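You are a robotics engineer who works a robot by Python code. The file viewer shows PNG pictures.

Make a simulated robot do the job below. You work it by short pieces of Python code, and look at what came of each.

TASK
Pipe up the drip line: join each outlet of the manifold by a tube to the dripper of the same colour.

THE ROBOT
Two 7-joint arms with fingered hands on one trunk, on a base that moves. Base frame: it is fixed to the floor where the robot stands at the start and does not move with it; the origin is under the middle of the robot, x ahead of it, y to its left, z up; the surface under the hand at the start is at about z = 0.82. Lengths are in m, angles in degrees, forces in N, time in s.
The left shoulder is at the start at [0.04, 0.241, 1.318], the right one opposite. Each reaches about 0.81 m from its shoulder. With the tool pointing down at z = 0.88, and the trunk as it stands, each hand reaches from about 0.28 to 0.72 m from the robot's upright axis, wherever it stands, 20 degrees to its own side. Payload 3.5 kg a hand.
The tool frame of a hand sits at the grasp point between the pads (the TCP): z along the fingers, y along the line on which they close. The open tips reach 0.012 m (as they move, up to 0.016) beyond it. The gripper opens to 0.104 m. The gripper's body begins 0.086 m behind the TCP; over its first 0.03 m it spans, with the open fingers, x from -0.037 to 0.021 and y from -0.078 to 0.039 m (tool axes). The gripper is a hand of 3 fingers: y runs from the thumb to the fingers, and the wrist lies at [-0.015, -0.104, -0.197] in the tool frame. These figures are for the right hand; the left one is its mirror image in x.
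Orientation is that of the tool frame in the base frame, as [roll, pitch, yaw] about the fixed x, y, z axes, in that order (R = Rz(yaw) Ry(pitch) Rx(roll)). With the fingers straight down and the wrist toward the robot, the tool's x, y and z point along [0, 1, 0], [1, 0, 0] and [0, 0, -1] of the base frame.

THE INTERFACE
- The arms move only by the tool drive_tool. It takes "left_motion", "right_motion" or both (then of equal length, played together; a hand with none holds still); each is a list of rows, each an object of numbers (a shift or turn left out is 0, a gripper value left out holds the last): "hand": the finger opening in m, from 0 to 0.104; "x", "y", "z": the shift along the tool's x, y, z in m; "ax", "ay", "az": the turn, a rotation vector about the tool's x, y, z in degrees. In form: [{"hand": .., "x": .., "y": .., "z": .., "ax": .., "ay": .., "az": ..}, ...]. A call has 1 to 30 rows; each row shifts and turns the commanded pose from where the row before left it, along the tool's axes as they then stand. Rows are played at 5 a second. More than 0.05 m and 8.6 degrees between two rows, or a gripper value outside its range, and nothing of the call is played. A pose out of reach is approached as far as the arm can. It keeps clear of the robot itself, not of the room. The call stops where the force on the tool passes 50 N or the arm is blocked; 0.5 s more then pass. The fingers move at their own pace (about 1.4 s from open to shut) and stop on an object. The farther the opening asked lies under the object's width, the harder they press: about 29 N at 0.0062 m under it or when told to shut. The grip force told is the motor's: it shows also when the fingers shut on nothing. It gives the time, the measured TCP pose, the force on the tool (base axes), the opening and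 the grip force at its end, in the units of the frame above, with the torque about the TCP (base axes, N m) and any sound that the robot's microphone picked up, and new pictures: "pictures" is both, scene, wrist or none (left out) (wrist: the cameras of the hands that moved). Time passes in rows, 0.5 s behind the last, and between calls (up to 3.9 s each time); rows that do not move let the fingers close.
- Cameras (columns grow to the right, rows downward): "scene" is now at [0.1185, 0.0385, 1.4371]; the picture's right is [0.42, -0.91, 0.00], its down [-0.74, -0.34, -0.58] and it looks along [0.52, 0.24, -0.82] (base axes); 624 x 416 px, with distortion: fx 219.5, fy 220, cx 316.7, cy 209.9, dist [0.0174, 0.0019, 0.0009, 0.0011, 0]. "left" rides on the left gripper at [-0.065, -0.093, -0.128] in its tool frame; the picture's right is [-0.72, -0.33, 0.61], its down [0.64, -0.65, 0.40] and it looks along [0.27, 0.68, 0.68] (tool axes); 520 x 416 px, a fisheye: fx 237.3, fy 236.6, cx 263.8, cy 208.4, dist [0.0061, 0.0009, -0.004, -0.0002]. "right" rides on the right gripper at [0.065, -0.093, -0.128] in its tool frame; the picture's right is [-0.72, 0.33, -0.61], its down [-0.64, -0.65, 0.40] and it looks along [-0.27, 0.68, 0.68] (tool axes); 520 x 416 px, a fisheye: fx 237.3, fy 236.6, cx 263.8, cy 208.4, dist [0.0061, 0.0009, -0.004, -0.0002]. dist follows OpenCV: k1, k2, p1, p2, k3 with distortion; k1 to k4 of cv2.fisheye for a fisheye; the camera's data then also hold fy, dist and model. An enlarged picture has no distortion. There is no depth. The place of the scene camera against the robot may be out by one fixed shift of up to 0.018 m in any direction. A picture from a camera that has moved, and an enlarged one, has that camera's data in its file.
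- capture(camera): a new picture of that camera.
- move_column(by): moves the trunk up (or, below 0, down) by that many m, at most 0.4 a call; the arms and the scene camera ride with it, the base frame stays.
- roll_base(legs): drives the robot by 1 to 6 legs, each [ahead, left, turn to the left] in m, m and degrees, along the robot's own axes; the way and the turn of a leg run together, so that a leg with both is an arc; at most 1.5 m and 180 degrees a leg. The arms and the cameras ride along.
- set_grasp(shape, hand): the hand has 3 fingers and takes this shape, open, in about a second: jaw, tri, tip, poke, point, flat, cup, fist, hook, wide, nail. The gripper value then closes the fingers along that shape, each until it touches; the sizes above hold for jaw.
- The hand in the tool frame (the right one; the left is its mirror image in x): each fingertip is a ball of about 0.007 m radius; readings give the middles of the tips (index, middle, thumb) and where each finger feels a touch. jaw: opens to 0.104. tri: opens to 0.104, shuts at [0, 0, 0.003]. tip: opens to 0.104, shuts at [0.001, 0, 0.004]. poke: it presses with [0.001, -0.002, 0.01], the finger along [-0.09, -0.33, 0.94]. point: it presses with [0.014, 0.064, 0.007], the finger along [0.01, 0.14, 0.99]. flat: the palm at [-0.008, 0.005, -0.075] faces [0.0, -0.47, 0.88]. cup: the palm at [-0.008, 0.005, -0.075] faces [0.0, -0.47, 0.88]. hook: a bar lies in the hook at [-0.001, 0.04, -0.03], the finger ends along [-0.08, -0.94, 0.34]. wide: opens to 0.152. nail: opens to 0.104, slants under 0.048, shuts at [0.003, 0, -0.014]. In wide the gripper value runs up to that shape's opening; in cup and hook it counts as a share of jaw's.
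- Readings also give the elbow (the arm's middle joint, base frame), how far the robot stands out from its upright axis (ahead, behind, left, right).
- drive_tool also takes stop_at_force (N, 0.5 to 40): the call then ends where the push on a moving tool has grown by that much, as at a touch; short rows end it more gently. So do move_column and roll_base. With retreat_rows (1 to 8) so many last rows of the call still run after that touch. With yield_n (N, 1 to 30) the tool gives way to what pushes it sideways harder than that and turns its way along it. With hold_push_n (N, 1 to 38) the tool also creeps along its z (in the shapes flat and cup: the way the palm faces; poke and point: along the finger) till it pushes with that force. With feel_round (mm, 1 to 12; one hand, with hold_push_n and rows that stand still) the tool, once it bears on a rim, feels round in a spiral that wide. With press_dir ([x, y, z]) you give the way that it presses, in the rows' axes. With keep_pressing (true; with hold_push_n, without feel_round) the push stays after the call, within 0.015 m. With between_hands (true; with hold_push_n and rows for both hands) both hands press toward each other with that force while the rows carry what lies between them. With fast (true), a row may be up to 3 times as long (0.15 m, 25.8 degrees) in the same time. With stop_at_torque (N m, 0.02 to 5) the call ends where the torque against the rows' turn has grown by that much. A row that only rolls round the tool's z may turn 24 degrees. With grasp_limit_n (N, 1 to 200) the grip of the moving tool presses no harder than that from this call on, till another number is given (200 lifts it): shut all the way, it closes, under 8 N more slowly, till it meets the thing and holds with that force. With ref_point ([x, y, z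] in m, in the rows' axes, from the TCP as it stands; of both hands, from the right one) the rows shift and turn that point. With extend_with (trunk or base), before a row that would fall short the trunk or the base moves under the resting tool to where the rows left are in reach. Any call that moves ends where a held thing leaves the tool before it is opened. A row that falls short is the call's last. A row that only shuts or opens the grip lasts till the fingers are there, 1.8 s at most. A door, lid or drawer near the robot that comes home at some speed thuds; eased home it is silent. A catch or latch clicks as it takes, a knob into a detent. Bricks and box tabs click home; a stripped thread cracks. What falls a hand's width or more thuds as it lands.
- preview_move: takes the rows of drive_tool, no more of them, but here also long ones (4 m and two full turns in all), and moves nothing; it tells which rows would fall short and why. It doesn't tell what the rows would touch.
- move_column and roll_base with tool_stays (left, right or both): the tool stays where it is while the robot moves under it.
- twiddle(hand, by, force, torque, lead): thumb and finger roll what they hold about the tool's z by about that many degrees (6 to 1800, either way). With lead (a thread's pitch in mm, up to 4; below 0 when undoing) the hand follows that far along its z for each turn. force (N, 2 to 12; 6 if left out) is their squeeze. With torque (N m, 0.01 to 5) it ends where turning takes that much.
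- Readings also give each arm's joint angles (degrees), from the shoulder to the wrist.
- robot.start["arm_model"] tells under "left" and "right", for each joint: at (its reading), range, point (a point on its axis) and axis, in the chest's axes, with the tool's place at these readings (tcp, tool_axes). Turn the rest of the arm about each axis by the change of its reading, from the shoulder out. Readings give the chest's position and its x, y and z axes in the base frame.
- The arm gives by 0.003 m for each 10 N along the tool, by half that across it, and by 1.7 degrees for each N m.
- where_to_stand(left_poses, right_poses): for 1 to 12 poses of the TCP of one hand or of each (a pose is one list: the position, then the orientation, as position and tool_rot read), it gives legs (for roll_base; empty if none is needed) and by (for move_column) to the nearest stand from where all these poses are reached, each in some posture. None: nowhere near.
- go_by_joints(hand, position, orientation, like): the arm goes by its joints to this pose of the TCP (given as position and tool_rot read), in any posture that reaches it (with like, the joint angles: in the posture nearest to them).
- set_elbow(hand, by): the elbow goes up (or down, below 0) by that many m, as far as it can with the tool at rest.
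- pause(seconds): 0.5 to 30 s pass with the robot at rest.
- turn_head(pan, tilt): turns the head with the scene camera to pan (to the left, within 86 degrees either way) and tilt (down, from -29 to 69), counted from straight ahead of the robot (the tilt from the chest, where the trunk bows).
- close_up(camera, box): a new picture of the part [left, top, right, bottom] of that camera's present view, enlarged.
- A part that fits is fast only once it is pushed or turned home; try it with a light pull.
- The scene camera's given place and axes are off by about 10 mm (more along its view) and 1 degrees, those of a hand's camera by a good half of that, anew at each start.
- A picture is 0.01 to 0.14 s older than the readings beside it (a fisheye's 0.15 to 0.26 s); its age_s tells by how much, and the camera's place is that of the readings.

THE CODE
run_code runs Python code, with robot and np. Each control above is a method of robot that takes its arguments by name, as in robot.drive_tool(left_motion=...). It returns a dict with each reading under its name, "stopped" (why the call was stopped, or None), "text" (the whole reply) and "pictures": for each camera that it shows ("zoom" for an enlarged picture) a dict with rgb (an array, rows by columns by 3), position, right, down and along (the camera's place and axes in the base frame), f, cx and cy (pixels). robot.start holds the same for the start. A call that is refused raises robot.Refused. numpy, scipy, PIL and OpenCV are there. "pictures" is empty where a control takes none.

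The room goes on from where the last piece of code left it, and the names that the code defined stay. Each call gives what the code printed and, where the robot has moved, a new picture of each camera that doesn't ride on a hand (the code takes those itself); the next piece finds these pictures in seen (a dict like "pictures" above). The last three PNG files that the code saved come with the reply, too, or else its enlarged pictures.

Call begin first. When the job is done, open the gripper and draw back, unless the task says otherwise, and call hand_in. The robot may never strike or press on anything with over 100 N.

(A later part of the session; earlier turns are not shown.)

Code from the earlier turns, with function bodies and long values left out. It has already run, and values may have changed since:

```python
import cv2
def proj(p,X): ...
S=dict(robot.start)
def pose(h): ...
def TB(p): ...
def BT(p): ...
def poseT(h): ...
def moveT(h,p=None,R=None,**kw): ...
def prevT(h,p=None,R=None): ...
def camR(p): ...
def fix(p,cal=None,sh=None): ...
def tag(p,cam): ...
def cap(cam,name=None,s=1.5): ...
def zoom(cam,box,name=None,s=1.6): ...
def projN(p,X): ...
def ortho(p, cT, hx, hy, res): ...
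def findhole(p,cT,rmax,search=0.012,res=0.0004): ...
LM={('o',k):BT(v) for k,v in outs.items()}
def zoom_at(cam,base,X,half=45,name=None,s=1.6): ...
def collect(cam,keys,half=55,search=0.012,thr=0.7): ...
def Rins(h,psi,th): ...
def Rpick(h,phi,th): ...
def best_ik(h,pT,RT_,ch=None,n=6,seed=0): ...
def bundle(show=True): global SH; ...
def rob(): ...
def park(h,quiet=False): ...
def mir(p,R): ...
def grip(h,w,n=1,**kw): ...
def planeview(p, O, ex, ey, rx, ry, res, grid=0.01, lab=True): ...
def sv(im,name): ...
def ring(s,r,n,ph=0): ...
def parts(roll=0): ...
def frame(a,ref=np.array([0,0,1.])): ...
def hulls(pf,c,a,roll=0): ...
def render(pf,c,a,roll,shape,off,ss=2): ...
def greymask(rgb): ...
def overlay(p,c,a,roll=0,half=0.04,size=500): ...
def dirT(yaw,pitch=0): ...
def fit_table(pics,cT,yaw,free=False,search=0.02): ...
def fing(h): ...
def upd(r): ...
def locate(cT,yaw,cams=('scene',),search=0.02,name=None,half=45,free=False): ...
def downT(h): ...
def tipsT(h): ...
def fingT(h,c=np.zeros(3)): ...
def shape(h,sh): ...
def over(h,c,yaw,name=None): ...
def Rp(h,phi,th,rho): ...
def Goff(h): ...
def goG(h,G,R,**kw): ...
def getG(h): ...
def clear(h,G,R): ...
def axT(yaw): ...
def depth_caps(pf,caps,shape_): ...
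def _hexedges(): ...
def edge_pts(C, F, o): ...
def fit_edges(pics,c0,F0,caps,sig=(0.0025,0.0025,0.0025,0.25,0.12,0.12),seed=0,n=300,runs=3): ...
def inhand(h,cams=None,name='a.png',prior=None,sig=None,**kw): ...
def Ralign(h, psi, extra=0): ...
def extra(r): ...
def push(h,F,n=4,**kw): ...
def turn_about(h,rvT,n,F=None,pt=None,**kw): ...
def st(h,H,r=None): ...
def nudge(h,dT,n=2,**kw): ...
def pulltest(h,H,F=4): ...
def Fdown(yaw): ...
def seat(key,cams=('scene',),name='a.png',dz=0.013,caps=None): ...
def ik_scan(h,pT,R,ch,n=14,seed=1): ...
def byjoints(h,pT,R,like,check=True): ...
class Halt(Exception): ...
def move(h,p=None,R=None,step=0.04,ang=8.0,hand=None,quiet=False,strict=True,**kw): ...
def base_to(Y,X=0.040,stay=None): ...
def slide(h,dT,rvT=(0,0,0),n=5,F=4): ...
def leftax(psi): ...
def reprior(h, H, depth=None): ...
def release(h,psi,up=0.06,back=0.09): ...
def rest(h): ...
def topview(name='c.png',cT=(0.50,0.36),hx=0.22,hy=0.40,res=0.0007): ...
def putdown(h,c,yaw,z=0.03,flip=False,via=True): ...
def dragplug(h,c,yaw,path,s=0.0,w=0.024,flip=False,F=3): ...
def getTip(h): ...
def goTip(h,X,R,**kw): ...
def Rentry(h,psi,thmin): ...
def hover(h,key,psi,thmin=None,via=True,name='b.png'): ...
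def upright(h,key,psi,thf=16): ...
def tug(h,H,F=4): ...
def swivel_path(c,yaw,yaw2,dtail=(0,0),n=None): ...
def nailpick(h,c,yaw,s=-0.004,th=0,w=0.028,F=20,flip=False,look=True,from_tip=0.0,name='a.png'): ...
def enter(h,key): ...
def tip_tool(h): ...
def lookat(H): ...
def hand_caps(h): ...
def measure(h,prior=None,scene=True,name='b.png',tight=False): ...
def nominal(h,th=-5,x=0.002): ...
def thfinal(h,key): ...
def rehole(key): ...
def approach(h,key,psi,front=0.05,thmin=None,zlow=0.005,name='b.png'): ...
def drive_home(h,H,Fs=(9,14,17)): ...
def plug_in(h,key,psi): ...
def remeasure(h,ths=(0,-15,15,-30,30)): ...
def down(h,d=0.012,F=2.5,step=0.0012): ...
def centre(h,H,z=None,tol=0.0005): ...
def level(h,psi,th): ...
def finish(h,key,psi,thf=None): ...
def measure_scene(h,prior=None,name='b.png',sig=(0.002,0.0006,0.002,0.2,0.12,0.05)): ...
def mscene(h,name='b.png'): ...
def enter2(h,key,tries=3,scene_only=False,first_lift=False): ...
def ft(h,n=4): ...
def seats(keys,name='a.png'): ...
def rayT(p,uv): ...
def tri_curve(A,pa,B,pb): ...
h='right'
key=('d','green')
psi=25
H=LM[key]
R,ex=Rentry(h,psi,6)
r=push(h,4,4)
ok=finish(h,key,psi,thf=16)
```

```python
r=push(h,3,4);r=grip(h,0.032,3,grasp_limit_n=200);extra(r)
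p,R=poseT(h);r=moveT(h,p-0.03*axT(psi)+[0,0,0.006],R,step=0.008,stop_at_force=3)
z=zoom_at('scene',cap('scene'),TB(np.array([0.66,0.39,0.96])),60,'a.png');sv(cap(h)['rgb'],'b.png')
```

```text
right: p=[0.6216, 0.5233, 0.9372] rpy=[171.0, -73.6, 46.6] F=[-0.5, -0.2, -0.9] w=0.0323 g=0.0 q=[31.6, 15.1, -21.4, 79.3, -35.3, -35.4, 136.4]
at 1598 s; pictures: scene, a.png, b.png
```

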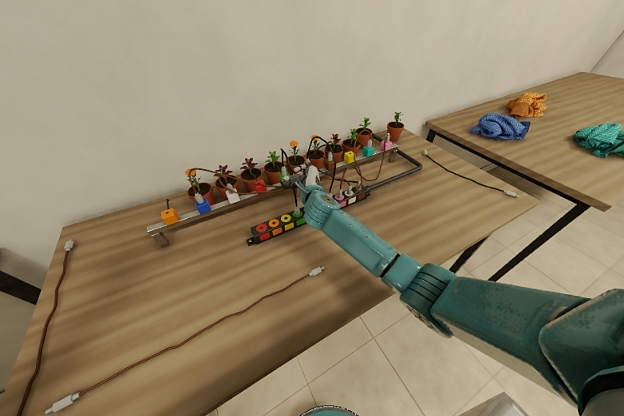

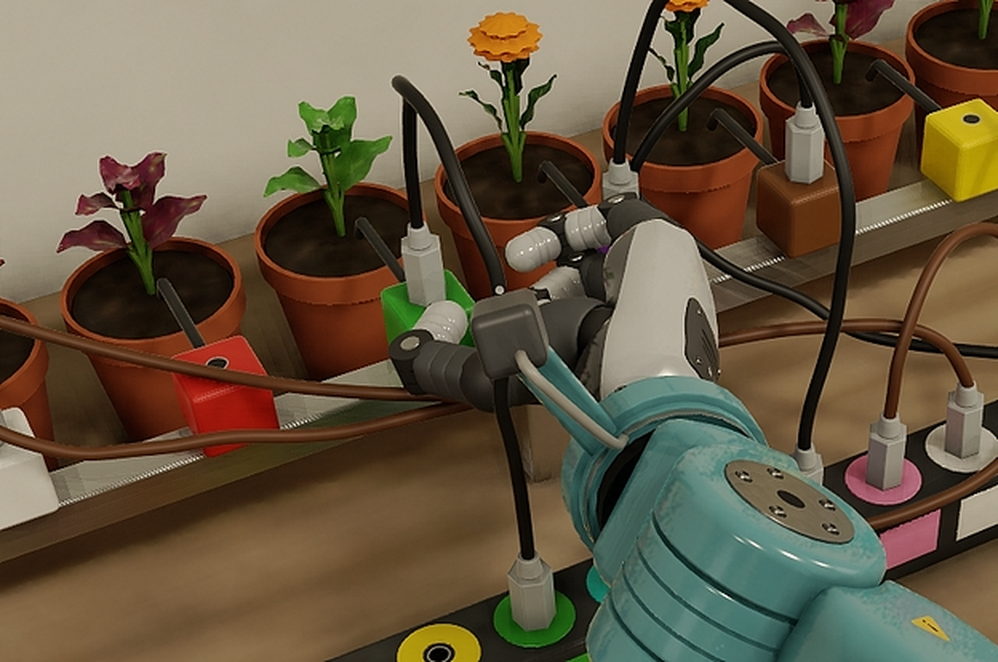

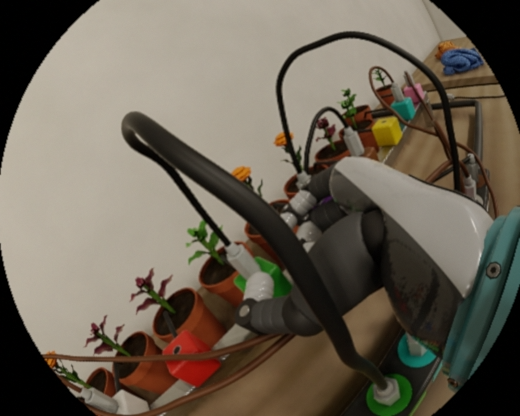

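```python
p,R=poseT(h);r=moveT(h,p+[-0.04,-0.04,0.015],R,step=0.008,stop_at_force=3)
p,R=poseT(h);r=moveT(h,p+[-0.07,-0.015,0.02],R,step=0.008,stop_at_force=3)
p,R=poseT(h);r=moveT(h,p+[-0.07,0,0.03],R,step=0.012,stop_at_force=3)
z=zoom_at('scene',cap('scene'),TB(np.array([0.64,0.39,0.94])),80,'b.png')
```

```text
right: p=[0.5917, 0.475, 0.9521] rpy=[171.0, -73.6, 46.6] F=[0.5, -0.9, 0.4] w=0.0323 g=0.1 q=[24.4, 24.1, -19.8, 92.4, -27.2, -38.6, 133.9]
right: p=[0.527, 0.4479, 0.972] rpy=[171.0, -73.6, 46.6] F=[-0.1, 0.7, -0.9] w=0.0323 g=0.0 q=[12.0, 31.4, -15.4, 111.3, -23.2, -45.2, 132.8]
right: p=[0.4578, 0.4321, 1.0024] rpy=[171.0, -73.6, 46.6] F=[0.5, -0.1, 0.2] w=0.0323 g=0.1 q=[-0.7, 36.9, -10.3, 129.3, -22.0, -52.5, 133.5]
at 1608 s; pictures: scene, b.png
```

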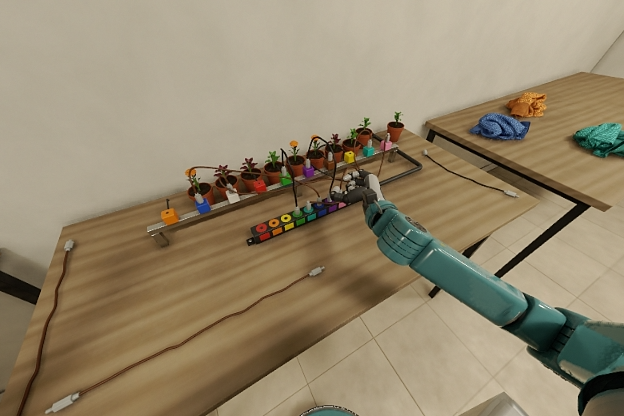

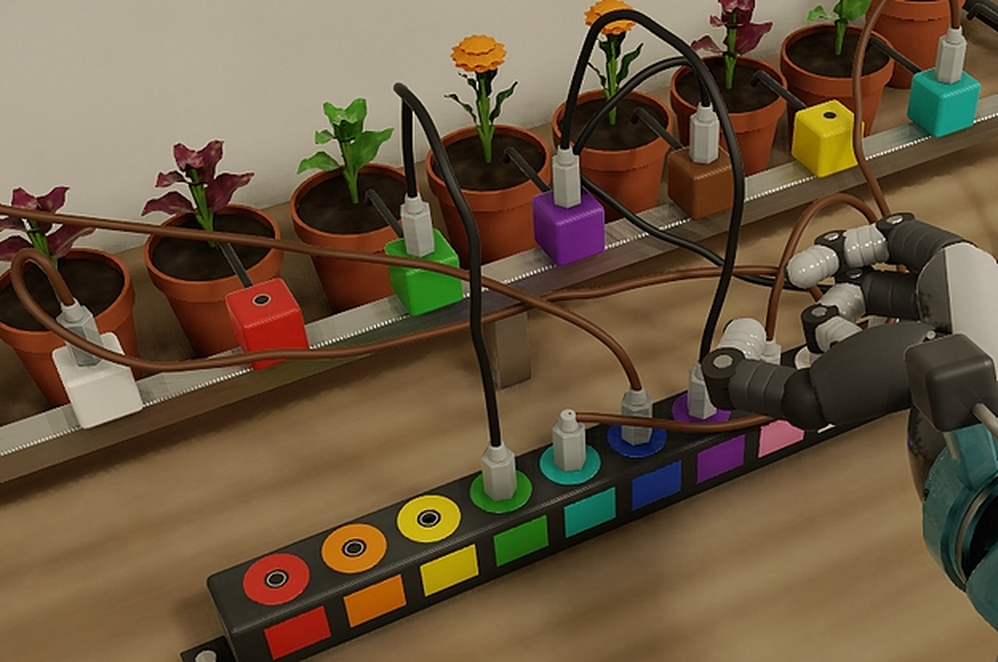

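```python
rest(h);seats([('d','green'),('o','green'),('d','purple'),('o','blue')],'c.png')
key=('d','yellow');psi=25
base_to(0.58,0.06);lookat(np.array([0.45,0.44,0]))
f=locate([0.44,0.44],-90)
nailpick(h,f['c'],f['yaw'],s=-0.0055,F=14)
goG(h,getG(h)+[0.0,-0.03,0.05],poseT(h)[1],step=0.015,quiet=True)
goG(h,[0.47,0.30,0.91],Rins(h,55,50),step=0.02,ang=6)
base_to(0.38,0.06);H=LM[key];lookat(H);rehole(key);H=LM[key]
measure(h,prior=nominal(h),scene=False,name=None)
V1=zoom_at('scene',cap('scene'),TB(np.array([0.67,0.16,0.92])),75,'b.png')
```

```text
right: p=[0.399, 0.3904, 1.1006] rpy=[-179.8, -25.0, 76.9] F=[-0.1, 0.4, 0.7] w=0.0323 g=0.0 q=[-4.6, 94.4, 21.6, 130.8, 71.2, -61.2, 82.2]
('d', 'green') centre-hole [ 0.2 -0.2 13.5] gap 1.5 tilt [-0.9 -0.3] vertex 36 [0.573, 0.582, 0.591]
('o', 'green') centre-hole [ 0.3 -0.2 13.2] gap 1.2 tilt [ 2.3 -0.7] vertex 13 [0.455, 0.458, 0.437]
('d', 'purple') centre-hole [ 0.  -0.1 12.9] gap 0.9 tilt [ 0.4 -0.9] vertex 32 [0.55, 0.57, 0.573]
('o', 'blue') centre-hole [ 0.4  0.3 14.2] gap 2.2 tilt [-0.4  1.3] vertex 19 [0.441, 0.45, 0.433]
base (array([0.0598, 0.5806, 1.2194]), np.float64(-0.24088886001251986))
plug [0.4404 0.4401 0.8267] yaw -90.4 score 0.86
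   >> right hand out of reach, approached as far as the arm can: row 8 (row 8: joint 1, 2 at its end (1 is at the shoulder); short by 0.015 m and 2.0 degrees)
right: p=[0.3433, 0.5109, 0.9027] rpy=[179.7, -1.6, 100.1] F=[-0.1, -0.7, 0.8] w=0.0199 g=0.0 q=[-66.3, 146.9, 43.3, 131.4, 33.6, -65.2, 121.7]
Traceback (most recent call last):
  File "code89", line 6, in nailpick
    goG(h,np.array([c[0],c[1],ZP+0.08])+from_tip*axT(yaw),Rpick(h,ya,0),hand=0.02,quiet=True);grip(h,0.045,2)
    ~~~^^^^^^^^^^^^^^^^^^^^^^^^^^^^^^^^^^^^^^^^^^^^^^^^^^^^^^^^^^^^^^^^^^^^^^^^^^^^^^^^^^^^^^
  File "code35", line 5, in goG
    def goG(h,G,R,**kw): return moveT(h,np.array(G)-R@Goff(h),R,**kw)
                                ~~~~~^^^^^^^^^^^^^^^^^^^^^^^^^^^^^^^^
  File "code11", line 3, in moveT
    return move(h,None if p is None else TB(p),None if R is None else RT@R,**kw)
  File "code62", line 11, in move
    brief(h,r);raise Halt(f'{h} short by {e:.3f} m {ea:.1f} deg; {r["stopped"]}')
               ^^^^^^^^^^^^^^^^^^^^^^^^^^^^^^^^^^^^^^^^^^^^^^^^^^^^^^^^^^^^^^^^^^
Halt: right short by 0.015 m 2.2 deg; None
at 1615 s; pictures: scene, c.png
```

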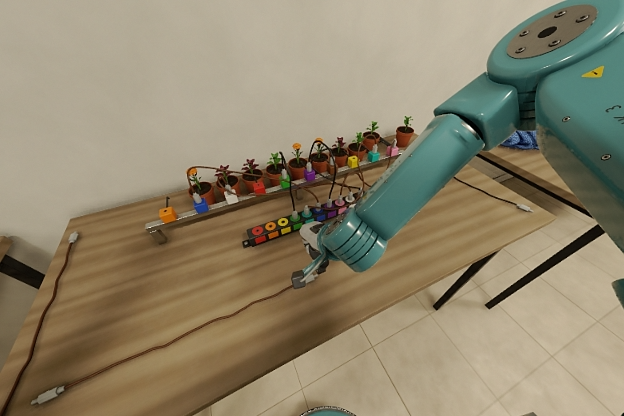

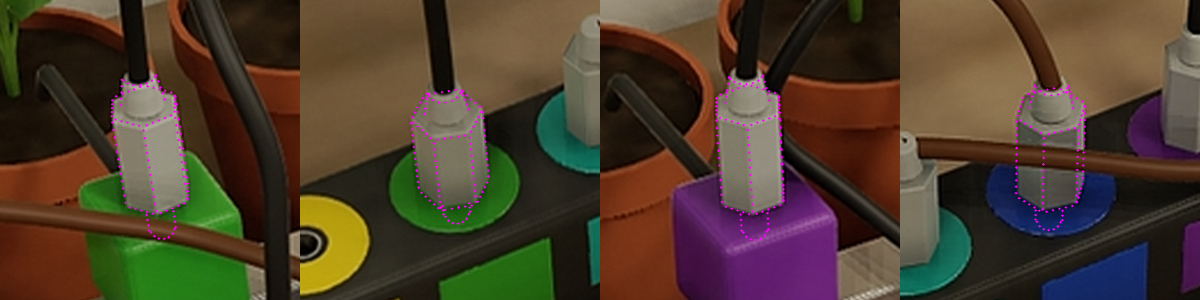

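```python
p,R=poseT(h);moveT(h,p+[0.03,-0.06,0.10],R,strict=False)
c,hd=rob();pT=np.array([0.48,c[1]-0.30,1.03]);R=Rpick(h,-90,0)
print(best_ik(h,pT,R,n=5))
byjoints(h,pT,R,[45,70,-35,120,55,-75,55]);print(BT(S[h+'_elbow']))
```

```text
right: p=[0.386, 0.457, 1.0038] rpy=[179.7, -1.6, 100.2] F=[0.1, 0.3, -0.1] w=0.0199 g=0.0 q=[-42.8, 133.2, 38.8, 132.3, 53.9, -54.0, 98.7]
[(15.919664934137472, array([-31., 117.,  31., 128.,  64., -50.,  71.]), array([0.19, 0.08, 1.32])), (15.937453221616579, array([ 94.,  74., -85., 128.,  60., -72.,  58.]), array([0.19, 0.06, 1.21])), (15.94473975937882, array([ -28.,  120.,   26.,  128., -116.,   47., -107.]), array([0.19, 0.09, 1.34])), (1.0000000124508972, array([-18., 146.,   3., 128.,  54., -22.,  99.]), array([0.21, 0.17, 1.43]))]
ik [ 53.  66. -37. 128.  55. -86.  49.] 0.0 path min [0.45 0.15 1.  ] max [0.49 0.37 1.06]
right: p=[0.4112, 0.3732, 1.0298] rpy=[180.0, 0.2, 102.0] F=[0.0, -0.6, 0.5] w=0.0199 g=0.1 q=[52.7, 65.2, -36.1, 128.0, 54.8, -86.4, 48.8]
[0.1958 0.0722 1.1352]
at 1620 s; pictures: scene
```

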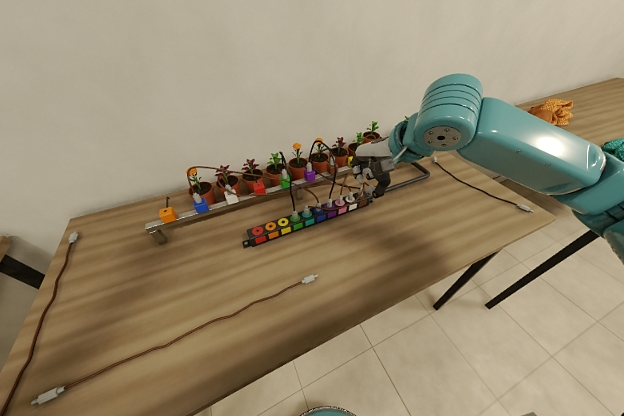

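```python
base_to(0.64,0.05);lookat(np.array([0.45,0.44,0]))
f=locate([0.44,0.44],-90)
nailpick(h,f['c'],f['yaw'],s=-0.0055,F=14)
goG(h,getG(h)+[0.0,-0.03,0.05],poseT(h)[1],step=0.015,quiet=True)
goG(h,[0.49,0.32,0.91],Rins(h,55,50),step=0.02,ang=6)
base_to(0.38,0.06);H=LM[key];lookat(H);rehole(key);H=LM[key]
measure(h,prior=nominal(h),scene=False,name=None)
V1=zoom_at('scene',cap('scene'),TB(np.array([0.67,0.16,0.92])),75,'b.png')
```

```text
base (array([0.0498, 0.6423, 1.2192]), np.float64(-0.24088886001251986))
plug [0.4406 0.4395 0.8267] yaw -90.5 score 0.86
plug [0.4396 0.4412 0.8267] yaw -90.5 score 0.69
  w 0.0278 g 0.0 F [-0.2, 0.1, 0.0] | idx [22.9, 6.6, -0.5] [19.4, 10.2, -6.0] | mid  None | th [-19.2, 7.0, 1.8] None
  w 0.0083 g 13.8 F [0.2, 1.1, 1.4] | idx [10.1, 0.5, -0.1] [6.5, 0.5, 0.8] | mid  None | th [-13.7, 0.7, 0.3] [-9.1, 2.1, -1.8]
right: p=[0.4162, 0.4225, 0.8984] rpy=[179.5, -40.0, 67.1] F=[0.4, 0.5, -0.4] w=0.0082 g=13.8 q=[9.6, 68.2, -27.6, 119.9, 18.2, -41.4, 108.2]
base (array([0.0608, 0.3767, 1.2201]), np.float64(-0.24653703629851087))
hole ('d', 'yellow') [ 1.3 -1.6  0. ] 0.91
in hand [ -2.8  -1.4 -11.2] theta -6.0 side -1.8 [0.545, 0.545, 0.545, 0.544]
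at 1643 s; pictures: scene, a.png, b.png
```

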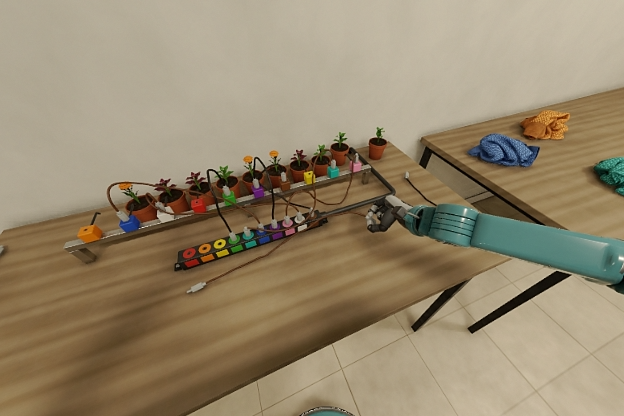

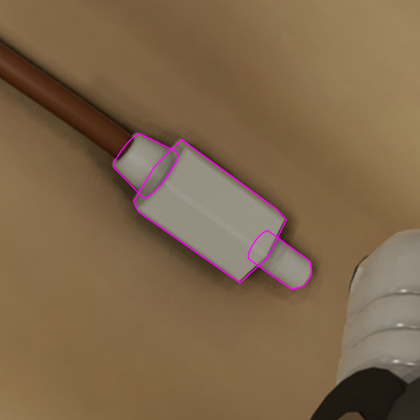

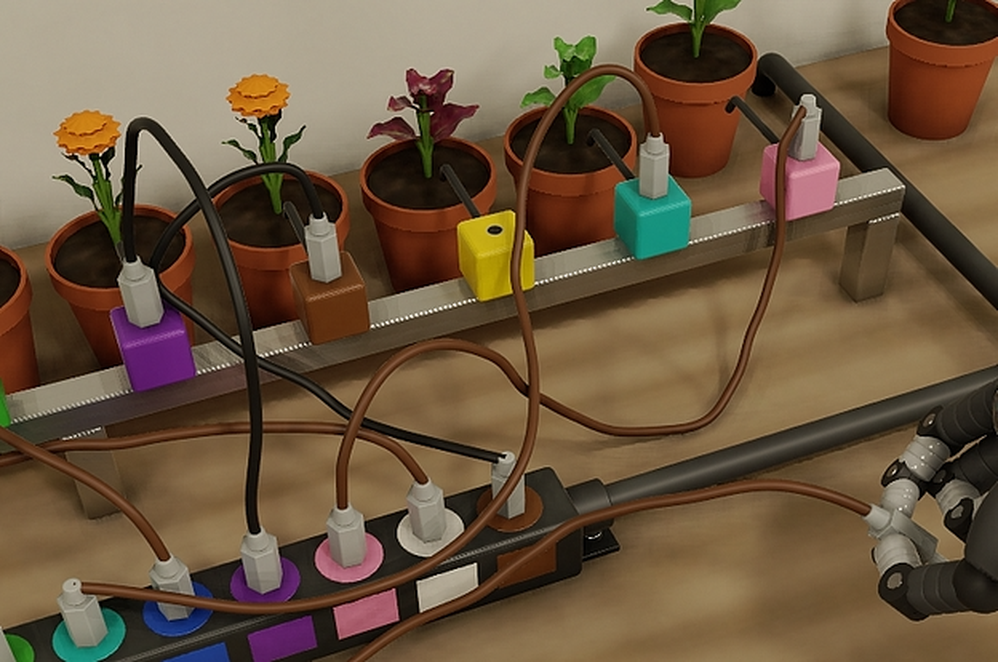

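```python
goG(h,[0.42,-0.10,0.89],Rins(h,60,55),step=0.02,ang=6,quiet=True)
goG(h,[0.50,0.04,1.0],Rins(h,35,35),step=0.02,ang=6,quiet=True)
goG(h,[0.57,0.17,1.02],Rins(h,psi,12),step=0.02,ang=6,quiet=True);upd(robot.pause(seconds=0.5))
measure(h,tight=True,name='b.png');R,ex=Rentry(h,psi,6);print(ex)
r=goTip(h,H+[-0.09,0.055,0.045],R,step=0.012,ang=6,stop_at_force=3);upd(robot.pause(seconds=0.5));print(S[h+'_fingertips'])
z=zoom_at('scene',cap('scene'),TB(np.array([0.62,0.25,0.92])),100,'a.png');sv(cap(h)['rgb'],'c.png')
```

```text
in hand [ -2.7  -1.  -13.4] theta -9.5 side 0.1 [0.516, 0.515, 0.515, 0.51]  scene off [-0.  -3.2  1.5] [0.504, 0.504]
15.532295873217862
right: p=[0.6005, 0.3362, 0.9941] rpy=[-179.3, -84.0, 36.4] F=[0.2, -0.5, -0.3] w=0.0082 g=13.8 q=[33.7, 24.2, -45.2, 98.3, -42.0, -58.9, 161.5]
[[0.0046, 0.0097, -0.0141], [-0.0093, -0.0028, -0.0593], [0.0044, -0.0134, -0.0154]]
at 1655 s; pictures: scene, b.png, a.png, c.png
```

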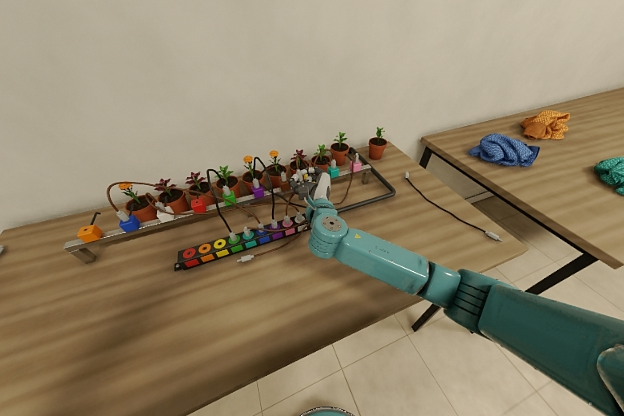

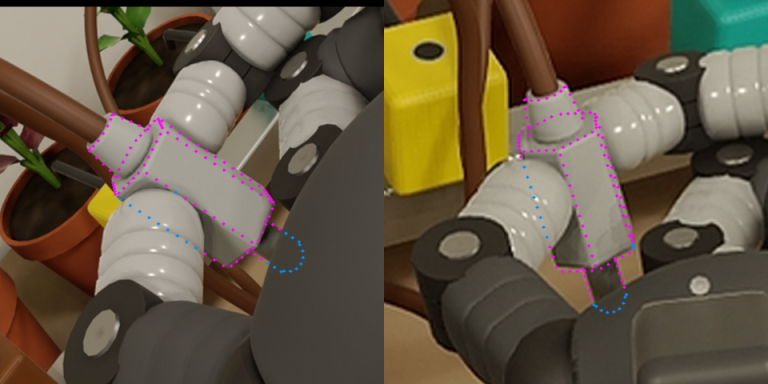

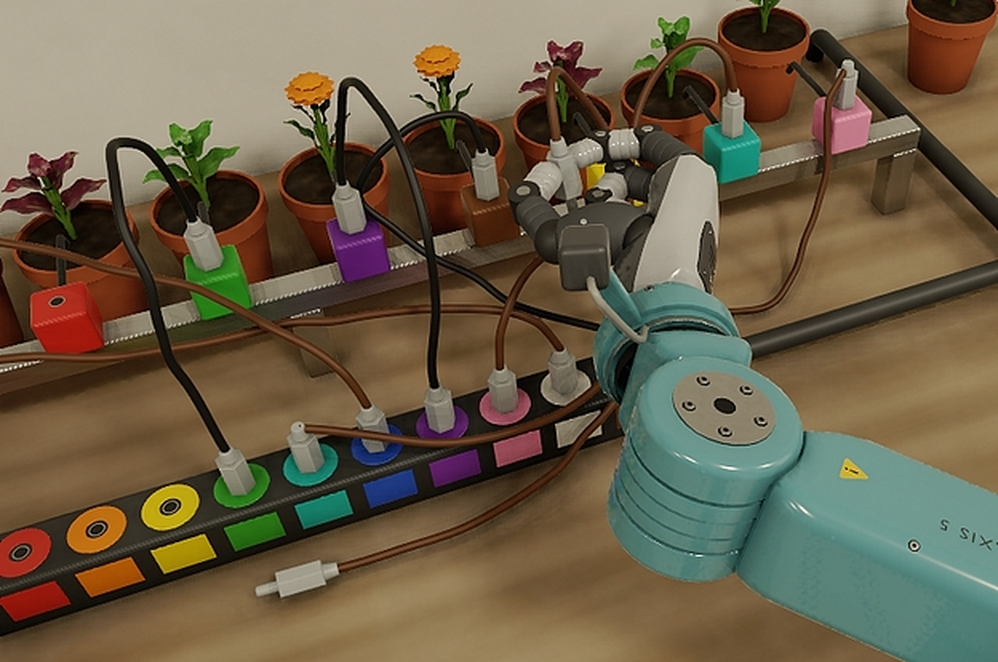

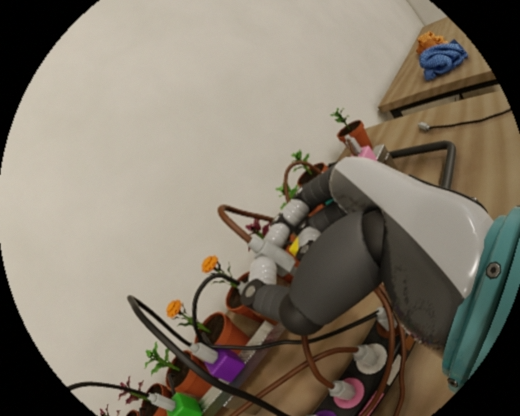

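```python
r=goTip(h,H+[-0.04,0.035,0.014],R,step=0.008,stop_at_force=3,quiet=True);st(h,H,r)
r=goTip(h,H+[-0.012,0.012,0.008],R,step=0.006,stop_at_force=3,quiet=True);st(h,H,r)
r=goTip(h,H+[0.0,0,0.006],R,step=0.005,stop_at_force=3,quiet=True);upd(robot.pause(seconds=0.5));print(S[h+'_fingertips'])
measure(h,tight=True);st(h,H,r)
z=zoom_at('scene',cap('scene'),TB(np.array([0.66,0.19,0.92])),80,'a.png');sv(cap(h)['rgb'],'c.png')
```

```text
tip-hole [-38.8  34.9  14.6] tilt [-13.9  -6.5] F [ 0.9  0.2 -0.4]  g 14.2 touch x-x 
  tip-hole [-12.2  12.7   9.2] tilt [-13.9  -6.6] F [-0.6  0.  -0.3]  g 13.9 touch x-x 
[[0.0046, 0.0097, -0.0141], [-0.0093, -0.0028, -0.0593], [0.0031, -0.0133, -0.0148]]
in hand [ -1.4  -1.2 -14. ] theta -8.8 side 0.2 [0.498, 0.497, 0.497, 0.496]  scene off [ 0.1 -1.9  1.1] [0.469, 0.467]
  tip-hole [-1.3  0.3  6.5] tilt [-13.2  -6.5] F [-1.  -0.1  0. ]  g 13.9 touch x-x
at 1662 s; pictures: scene, b.png, a.png, c.png
```

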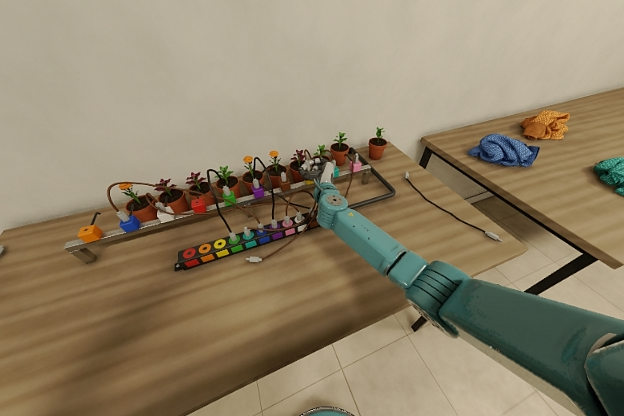

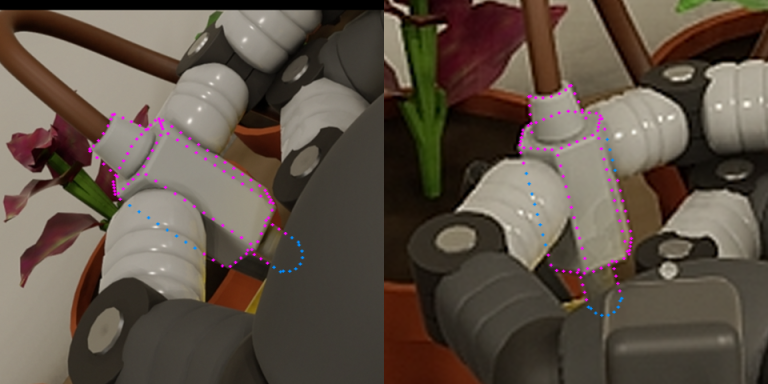

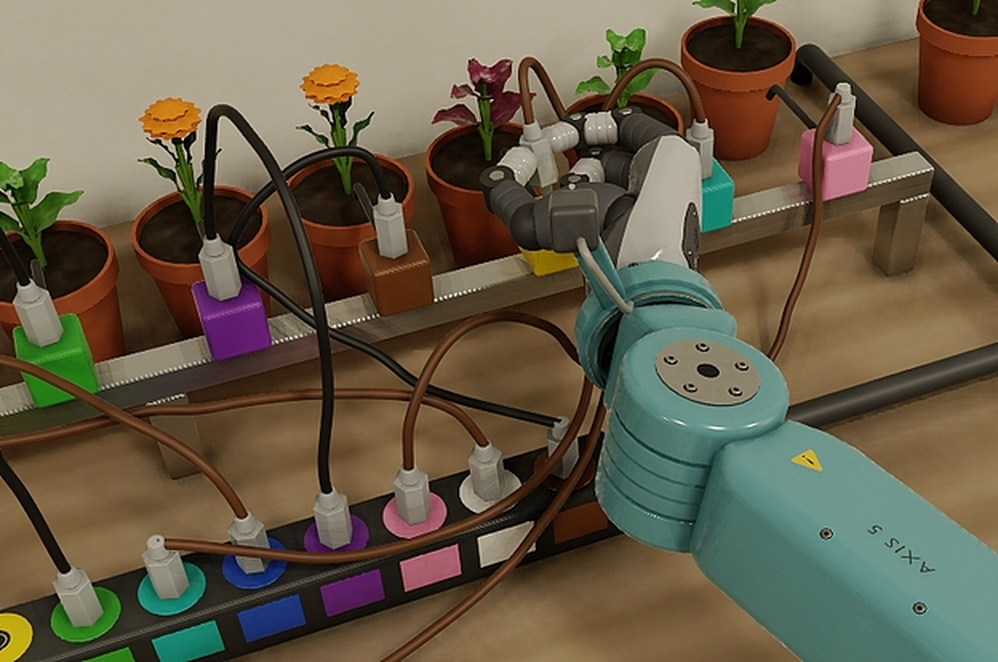

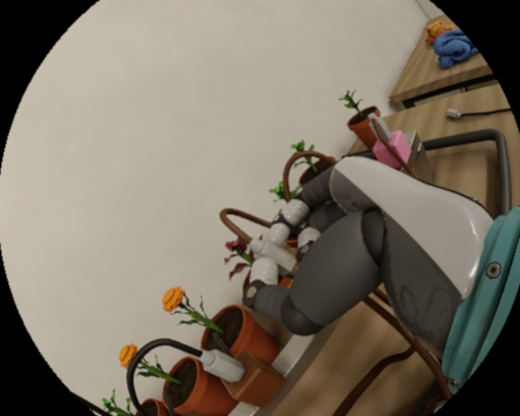

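```python
def enter2(h,key,tries=3,scene_only=False,first_lift=False):
    H=LM[key];ms=(lambda name='b.png':mscene(h,name)) if scene_only else (lambda name='b.png':measure(h,tight=True,name=name))
    for i in range(tries):
        if i or first_lift:
            nudge(h,[0,0,0.004],2);upd(robot.pause(seconds=0.5));ms(None);st(h,H)
        centre(h,H,z=0.002)
        r=down(h,0.014,2.0);r=push(h,3.5,4);st(h,H,r);d0=-(getTip(h)-H)[2]
        sc=ms();st(h,H);e=getTip(h)-H
        if sc<0.36: print('poor fit');return False
        d=(d0-e[2])/2
        if d>0.0029 and np.linalg.norm(e[:2])<0.0028 or d>0.0038 and np.linalg.norm(e[:2])<0.004: return True
    return False
ok=enter2(h,key,tries=3);print(ok)
if ok: ok=finish(h,key,psi,thf=16)
f=seat(key,('scene',))
```

```text
tip-hole [0.4 0.1 1.1] tilt [-13.3  -6.4] F [-0.5  0.1  1.5]  g 13.8 touch x-x 
  tip-hole [-1.1  0.4 -1.5] tilt [-13.3  -6.4] F [ 0.9 -1.   2.9]  lever mm [2. 2.] g 14.0 touch x-x 
in hand [ -2.5  -0.8 -13.6] theta -5.5 side 3.7 [0.459, 0.453, 0.452, 0.452]  scene off [ 0.1 -2.2  1.2] [0.478, 0.471]
  tip-hole [ 1.1 -0.8 -2.9] tilt [-8.9 -8.3] F [ 0.9 -1.   2.9]  lever mm [-1.  3.] g 14.0 touch x-x 
in hand [ -1.6  -1.3 -12. ] theta -7.9 side 3.2 [0.475, 0.475, 0.475, 0.475]  scene off [-0.3 -2.5  0.7] [0.474, 0.472]
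  tip-hole [ 1.  -1.7 -0.7] tilt [-11.3  -8.6] F [-0.3 -0.8  0.4]  g 13.7 touch x-x 
  tip-hole [-0.3  2.   1.5] tilt [-11.3  -8.6] F [-0.5 -0.2  0.1]  g 13.9 touch x-x 
  tip-hole [ 0.1  0.  -1.3] tilt [-11.2  -8.7] F [-0.5 -0.2  3.3]  lever mm [ 1. -3.] g 14.1 touch x-x 
in hand [ -1.6  -1.  -13.4] theta -7.7 side 3.7 [0.473, 0.473, 0.472, 0.472]  scene off [-0.5 -2.7  0.6] [0.485, 0.482]
  tip-hole [-1.2 -1.1 -1.3] tilt [-10.9  -9.1] F [-0.5 -0.2  3.3]  lever mm [ 2. -2.] g 14.1 touch x-x 
in hand [ -2.4  -1.2 -12.6] theta -8.7 side 2.6 [0.477, 0.477, 0.476, 0.476]  scene off [ 0.1 -2.4  1.2] [0.481, 0.481]
  tip-hole [-1.  -1.1  1.1] tilt [-12.2  -8.5] F [-0.6 -0.5 -0.3]  g 14.4 touch x-x 
  tip-hole [0.9 1.8 2.7] tilt [-12.2  -8.5] F [-0.   0.8 -0.2]  g 14.6 touch x-x 
  tip-hole [ 0.1  0.6 -2.2] tilt [-12.2  -8.6] F [ 0.6 -1.1  3.7]  lever mm [ 3. -5.] g 14.2 touch x-x 
in hand [ -1.1  -1.  -14. ] theta -9.6 side 2.9 [0.467, 0.466, 0.466, 0.466]  scene off [-0.5 -2.3  0.4] [0.46, 0.459]
  tip-hole [-1.8 -0.2 -1.4] tilt [-12.8  -9.1] F [ 0.6 -1.1  3.7]  lever mm [ 5. -5.] g 14.2 touch x-x 
False
('d', 'yellow') centre-hole [ 1.4  2.3 16.8] gap 4.8 tilt [-2.5 -4.6] vertex 33 [0.268, 0.277, 0.262]
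at 1679 s; pictures: scene, b.png, a.png
```

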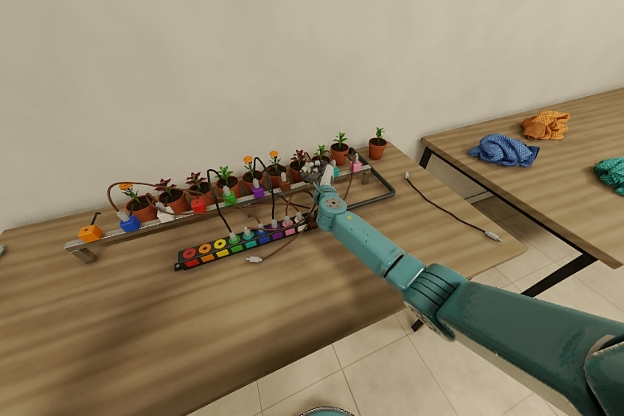

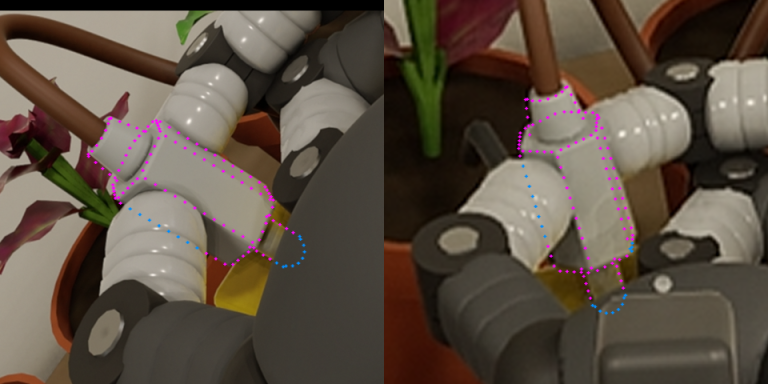

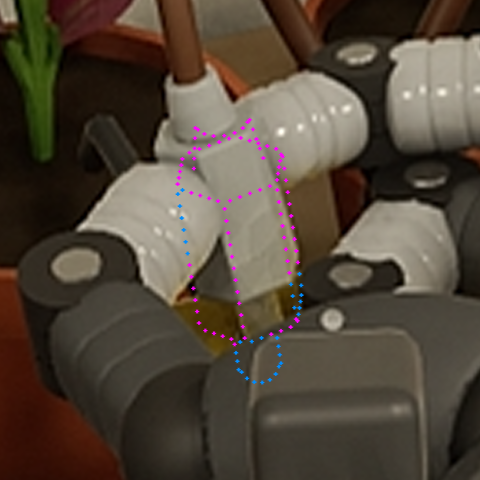

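```python
def enter3(h,key,aims,scene_only=False,first_lift=False):
    H=LM[key];ms=(lambda name='b.png':mscene(h,name)) if scene_only else (lambda name='b.png':measure(h,tight=True,name=name))
    for i,a in enumerate(aims):
        if i or first_lift:
            nudge(h,[0,0,0.004],2);upd(robot.pause(seconds=0.5));ms(None);st(h,H)
        centre(h,H+np.array([a[0],a[1],0])/1000,z=0.002)
        r=down(h,0.014,2.0);r=push(h,3.5,4);st(h,H,r);d0=-(getTip(h)-H)[2]
        sc=ms();st(h,H);e=getTip(h)-H
        if sc<0.36: print('poor fit');return False
        d=(d0-e[2])/2
        if d>0.0029 and np.linalg.norm(e[:2])<0.0028 or d>0.0036 and np.linalg.norm(e[:2])<0.0045: return True
    return False
ok=enter3(h,key,[(2,-1.3),(2.5,0.5),(1,-2.8)],first_lift=True);print(ok)
if ok: ok=finish(h,key,psi,thf=16)
f=seat(key,('scene',))
```

```text
in hand [ -0.1  -1.3 -13.3] theta -6.1 side 4.0 [0.46, 0.46, 0.441, 0.438]  scene off [-0.3 -2.2  0.7] [0.448, 0.448]
  tip-hole [-0.5 -0.3  1.8] tilt [-9.4 -8.7] F [-0.3  0.1  0.1]  g 13.7 touch x-x 
  tip-hole [-1.   1.9  2.4] tilt [-9.4 -8.7] F [-0.9 -1.2  0.9]  g 14.1 touch x-x 
  tip-hole [ 2.2  0.5 -0.9] tilt [-9.4 -8.7] F [0.7 1.1 3.5]  lever mm [  5. -15.] g 14.4 touch x-x 
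in hand [ -0.4  -0.6 -17.3] theta -5.1 side 5.5 [0.424, 0.421, 0.42, 0.41]  scene off [ 0.5 -0.6  1. ] [0.463, 0.463]
  tip-hole [ 0.2 -0.5 -0.5] tilt [-7.8 -9.7] F [0.7 1.1 3.5]  lever mm [  7. -14.] g 14.4 touch x-x 
in hand [ -0.5  -1.2 -16.2] theta -5.8 side 3.9 [0.471, 0.471, 0.47, 0.47]  scene off [ 0.2 -0.7  0.6] [0.476, 0.476]
  tip-hole [-0.4 -0.3  1.9] tilt [-9.1 -8.5] F [-1.5  0.2  0.7]  g 14.1 touch x-x 
  tip-hole [0.1 0.4 2. ] tilt [-9.1 -8.5] F [-1.   1.4  0.2]  g 13.8 touch x-x 
  tip-hole [ 2.5  1.  -2.1] tilt [-9.1 -8.5] F [ 0.3 -0.5  3.2]  lever mm [-3. -5.] g 14.0 touch x-x 
in hand [ -0.8  -0.9 -17.3] theta -11.2 side 3.3 [0.429, 0.426, 0.422, 0.421]  scene off [ 0.5 -0.4  0.9] [0.478, 0.478]
  tip-hole [-0.2 -0.1 -1.4] tilt [-14.1 -10.1] F [ 0.3 -0.5  3.2]  lever mm [-0. -4.] g 14.0 touch x-x 
in hand [ -0.2  -1.1 -15.4] theta -7.3 side 3.6 [0.461, 0.461, 0.461, 0.46]  scene off [ 0.  -1.2  0.6] [0.491, 0.491]
  tip-hole [ 3.2 -0.3  0. ] tilt [-10.6  -8.8] F [-1.  -0.4  0.5]  g 14.0 touch x-x 
  tip-hole [ 0.7 -0.9  1.7] tilt [-10.6  -8.8] F [ 0.1 -0.1  0.2]  g 13.6 touch x-x 
  tip-hole [ 1.1 -3.1 -0.2] tilt [-10.6  -8.8] F [0.5 0.4 3. ]  lever mm [ 2. -7.] g 14.5 touch x-x 
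in hand [  0.2  -1.  -15.2] theta -7.8 side 4.3 [0.468, 0.458, 0.458, 0.458]  scene off [-0.4 -1.7  0.3] [0.468, 0.468]
  tip-hole [ 0.8 -3.9 -0.2] tilt [-10.7  -9.6] F [0.5 0.4 3. ]  lever mm [ 2. -6.] g 14.5 touch x-x 
False
('d', 'yellow') centre-hole [ 0.9 -0.4 19.2] gap 7.2 tilt [-2.8 -4.9] vertex 33 [0.255, 0.283, 0.246]
at 1696 s; pictures: scene, b.png, a.png
```

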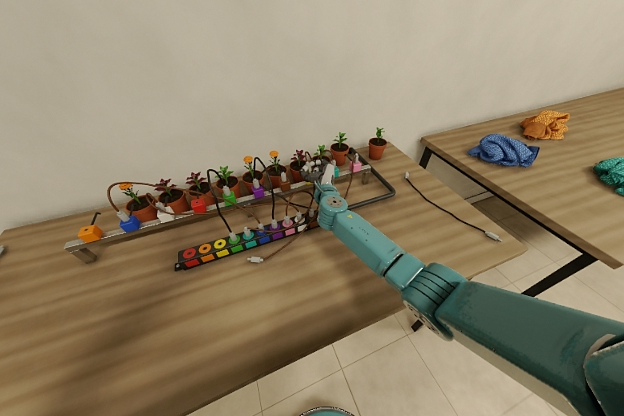

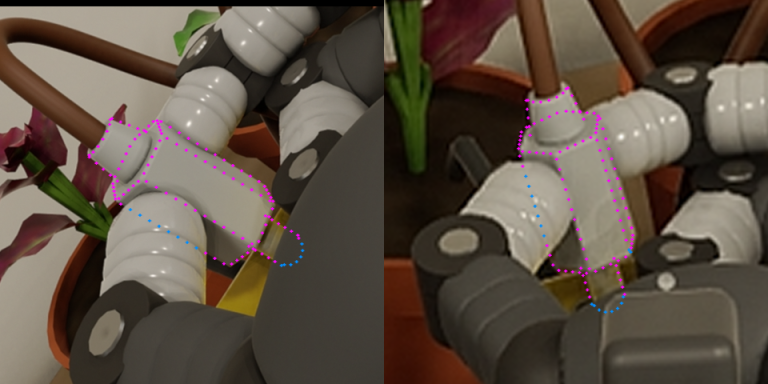

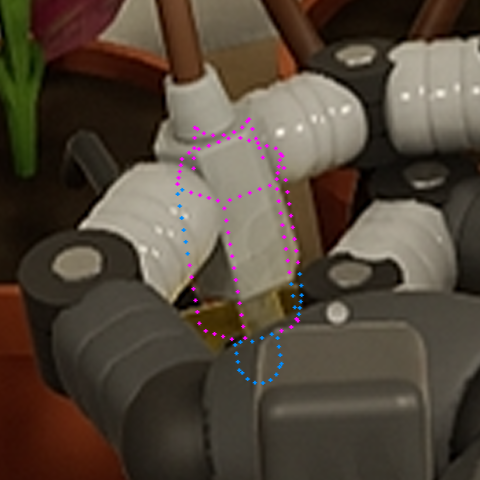

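```python
ok=enter3(h,key,[(-0.3,1.0)],first_lift=True);print(ok)
upright(h,key,psi,10)
measure(h,prior=nominal(h,5,0.001),tight=False);st(h,H)
```

```text
in hand [  1.1  -0.8 -17.4] theta -5.5 side 5.4 [0.398, 0.398, 0.398, 0.398]  scene off [-0.  -1.3  0.6] [0.442, 0.442]
  tip-hole [ 0.9 -3.8  3.1] tilt [-8.2 -9.8] F [-1.   0.2  0. ]  g 14.1 touch x-x 
  tip-hole [-0.1 -0.8  1.1] tilt [-8.2 -9.8] F [ 0.2 -0.   1.6]  g 14.1 touch x-x 
  tip-hole [-0.3  1.1  1. ] tilt [-8.2 -9.8] F [-0.6  0.2  3.1]  lever mm [11. -0.] g 13.9 touch x-x 
in hand [  0.7  -1.2 -16.1] theta -8.5 side 4.9 [0.461, 0.461, 0.46, 0.459]  scene off [-0.2 -1.7  0.5] [0.458, 0.458]
  tip-hole [-0.7  1.3  0.6] tilt [-11.  -10.5] F [-0.6  0.2  3.1]  lever mm [11. -0.] g 13.9 touch x-x 
False
  tip-hole [-3.6 -1.9 -0.9] tilt [-12.1 -10.8] F [0.9 0.2 4.4]  lever mm [ 9. -2.] g 14.1 touch x-x 
  tip-hole [-0.1  1.1  0.5] tilt [-0. -0.] F [2.4 0.7 4.7]  lever mm [5. 1.] g 13.7 touch x-x 
in hand [ -1.1  -0.8 -12.9] theta 7.8 side 5.0 [0.508, 0.508, 0.508, 0.508]  scene off [-0.3 -2.3  0.6] [0.414, 0.412]
  tip-hole [ 1.9 -1.6 -1.5] tilt [ 0.4 -5.3] F [2.4 0.7 4.7]  lever mm [3. 3.] g 13.7 touch x-x
at 1706 s; pictures: scene, b.png
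```

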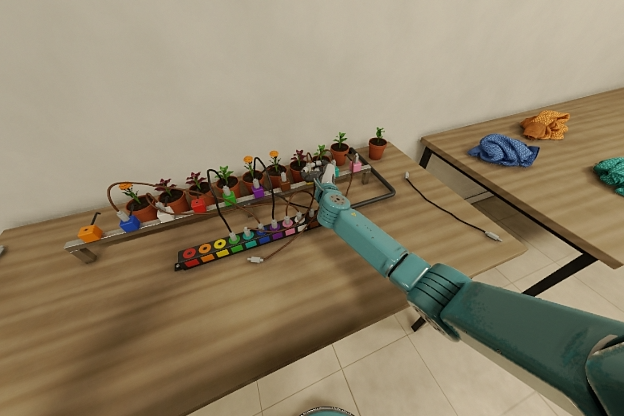

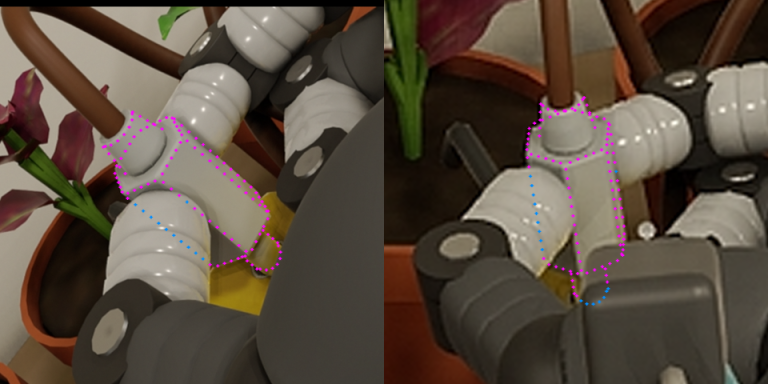

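```python
p,R=pose(h);tp=p+R@tip_tool(h)
z=zoom_at(h,cap(h),tp,22);im=cv2.resize(z['rgb'],None,fx=1.7,fy=1.7,interpolation=cv2.INTER_CUBIC)
im=(255*(im/255.)**0.7).astype(np.uint8);sv(im,'a.png')
for d in([0,0,0],[0.003,0,0],[0,0.003,0],[0,0,0.003]): print(d,proj(fix(z),tp+TB(np.array(d)))*1.7)
```

```text
[0, 0, 0] [426.6557 419.6003]
[0.003, 0, 0] [388.9438 404.7737]
[0, 0.003, 0] [393.6344 469.0845]
[0, 0, 0.003] [393.0983 384.0848]
at 1706 s; pictures: a.png
```

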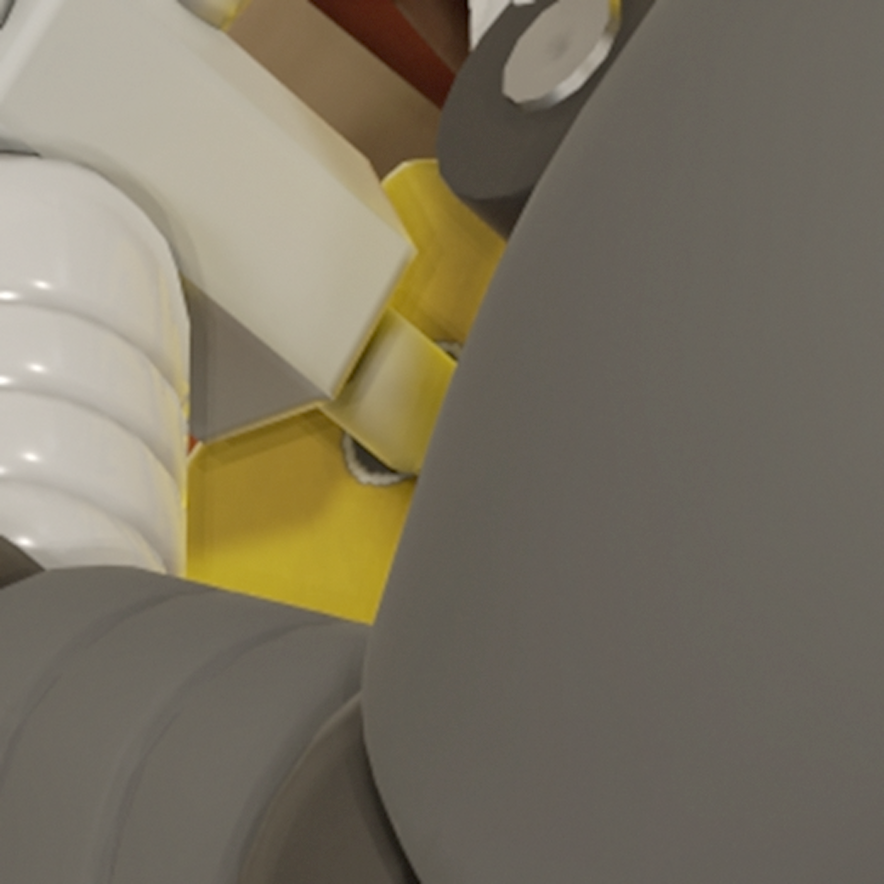

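```python
t0=getTip(h).copy()
nudge(h,[0,0,0.005],2);st(h,H)
centre(h,np.r_[t0[:2]+[0.003,0.001],H[2]],z=0.001)
r=down(h,0.014,2.0);r=push(h,3.5,4);st(h,H,r)
def tipzoom(h,name='a.png'):
    p,R=pose(h);tp=p+R@tip_tool(h)
    z=zoom_at(h,cap(h),tp,22);im=cv2.resize(z['rgb'],None,fx=1.4,fy=1.4,interpolation=cv2.INTER_CUBIC);sv((255*(im/255.)**0.7).astype(np.uint8),name)
tipzoom(h);measure(h,tight=True);st(h,H)
```

```text
tip-hole [-0.4 -1.2 -0.1] tilt [ 0.  -5.3] F [ 0.4  0.5 -0.1]  g 13.9 touch x-x 
  tip-hole [-1.1  0.1  1.8] tilt [ 0.2 -5.4] F [-1.   0.6  0.3]  g 13.6 touch x-x 
  tip-hole [ 4.4 -0.7 -1.3] tilt [ 0.2 -5.3] F [-0.3 -0.4  3.6]  lever mm [-2.  1.] g 14.2 touch x-x 
in hand [ -1.9  -0.9 -15.7] theta -5.7 side 4.9 [0.422, 0.422, 0.422, 0.421]  scene off [ 0.5 -0.6  1. ] [0.371, 0.371]
  tip-hole [-2.4 -2.3 -0.3] tilt [-11.9 -10.8] F [-0.3 -0.4  3.6]  lever mm [4. 3.] g 14.2 touch x-x
at 1711 s; pictures: scene, a.png, b.png
```

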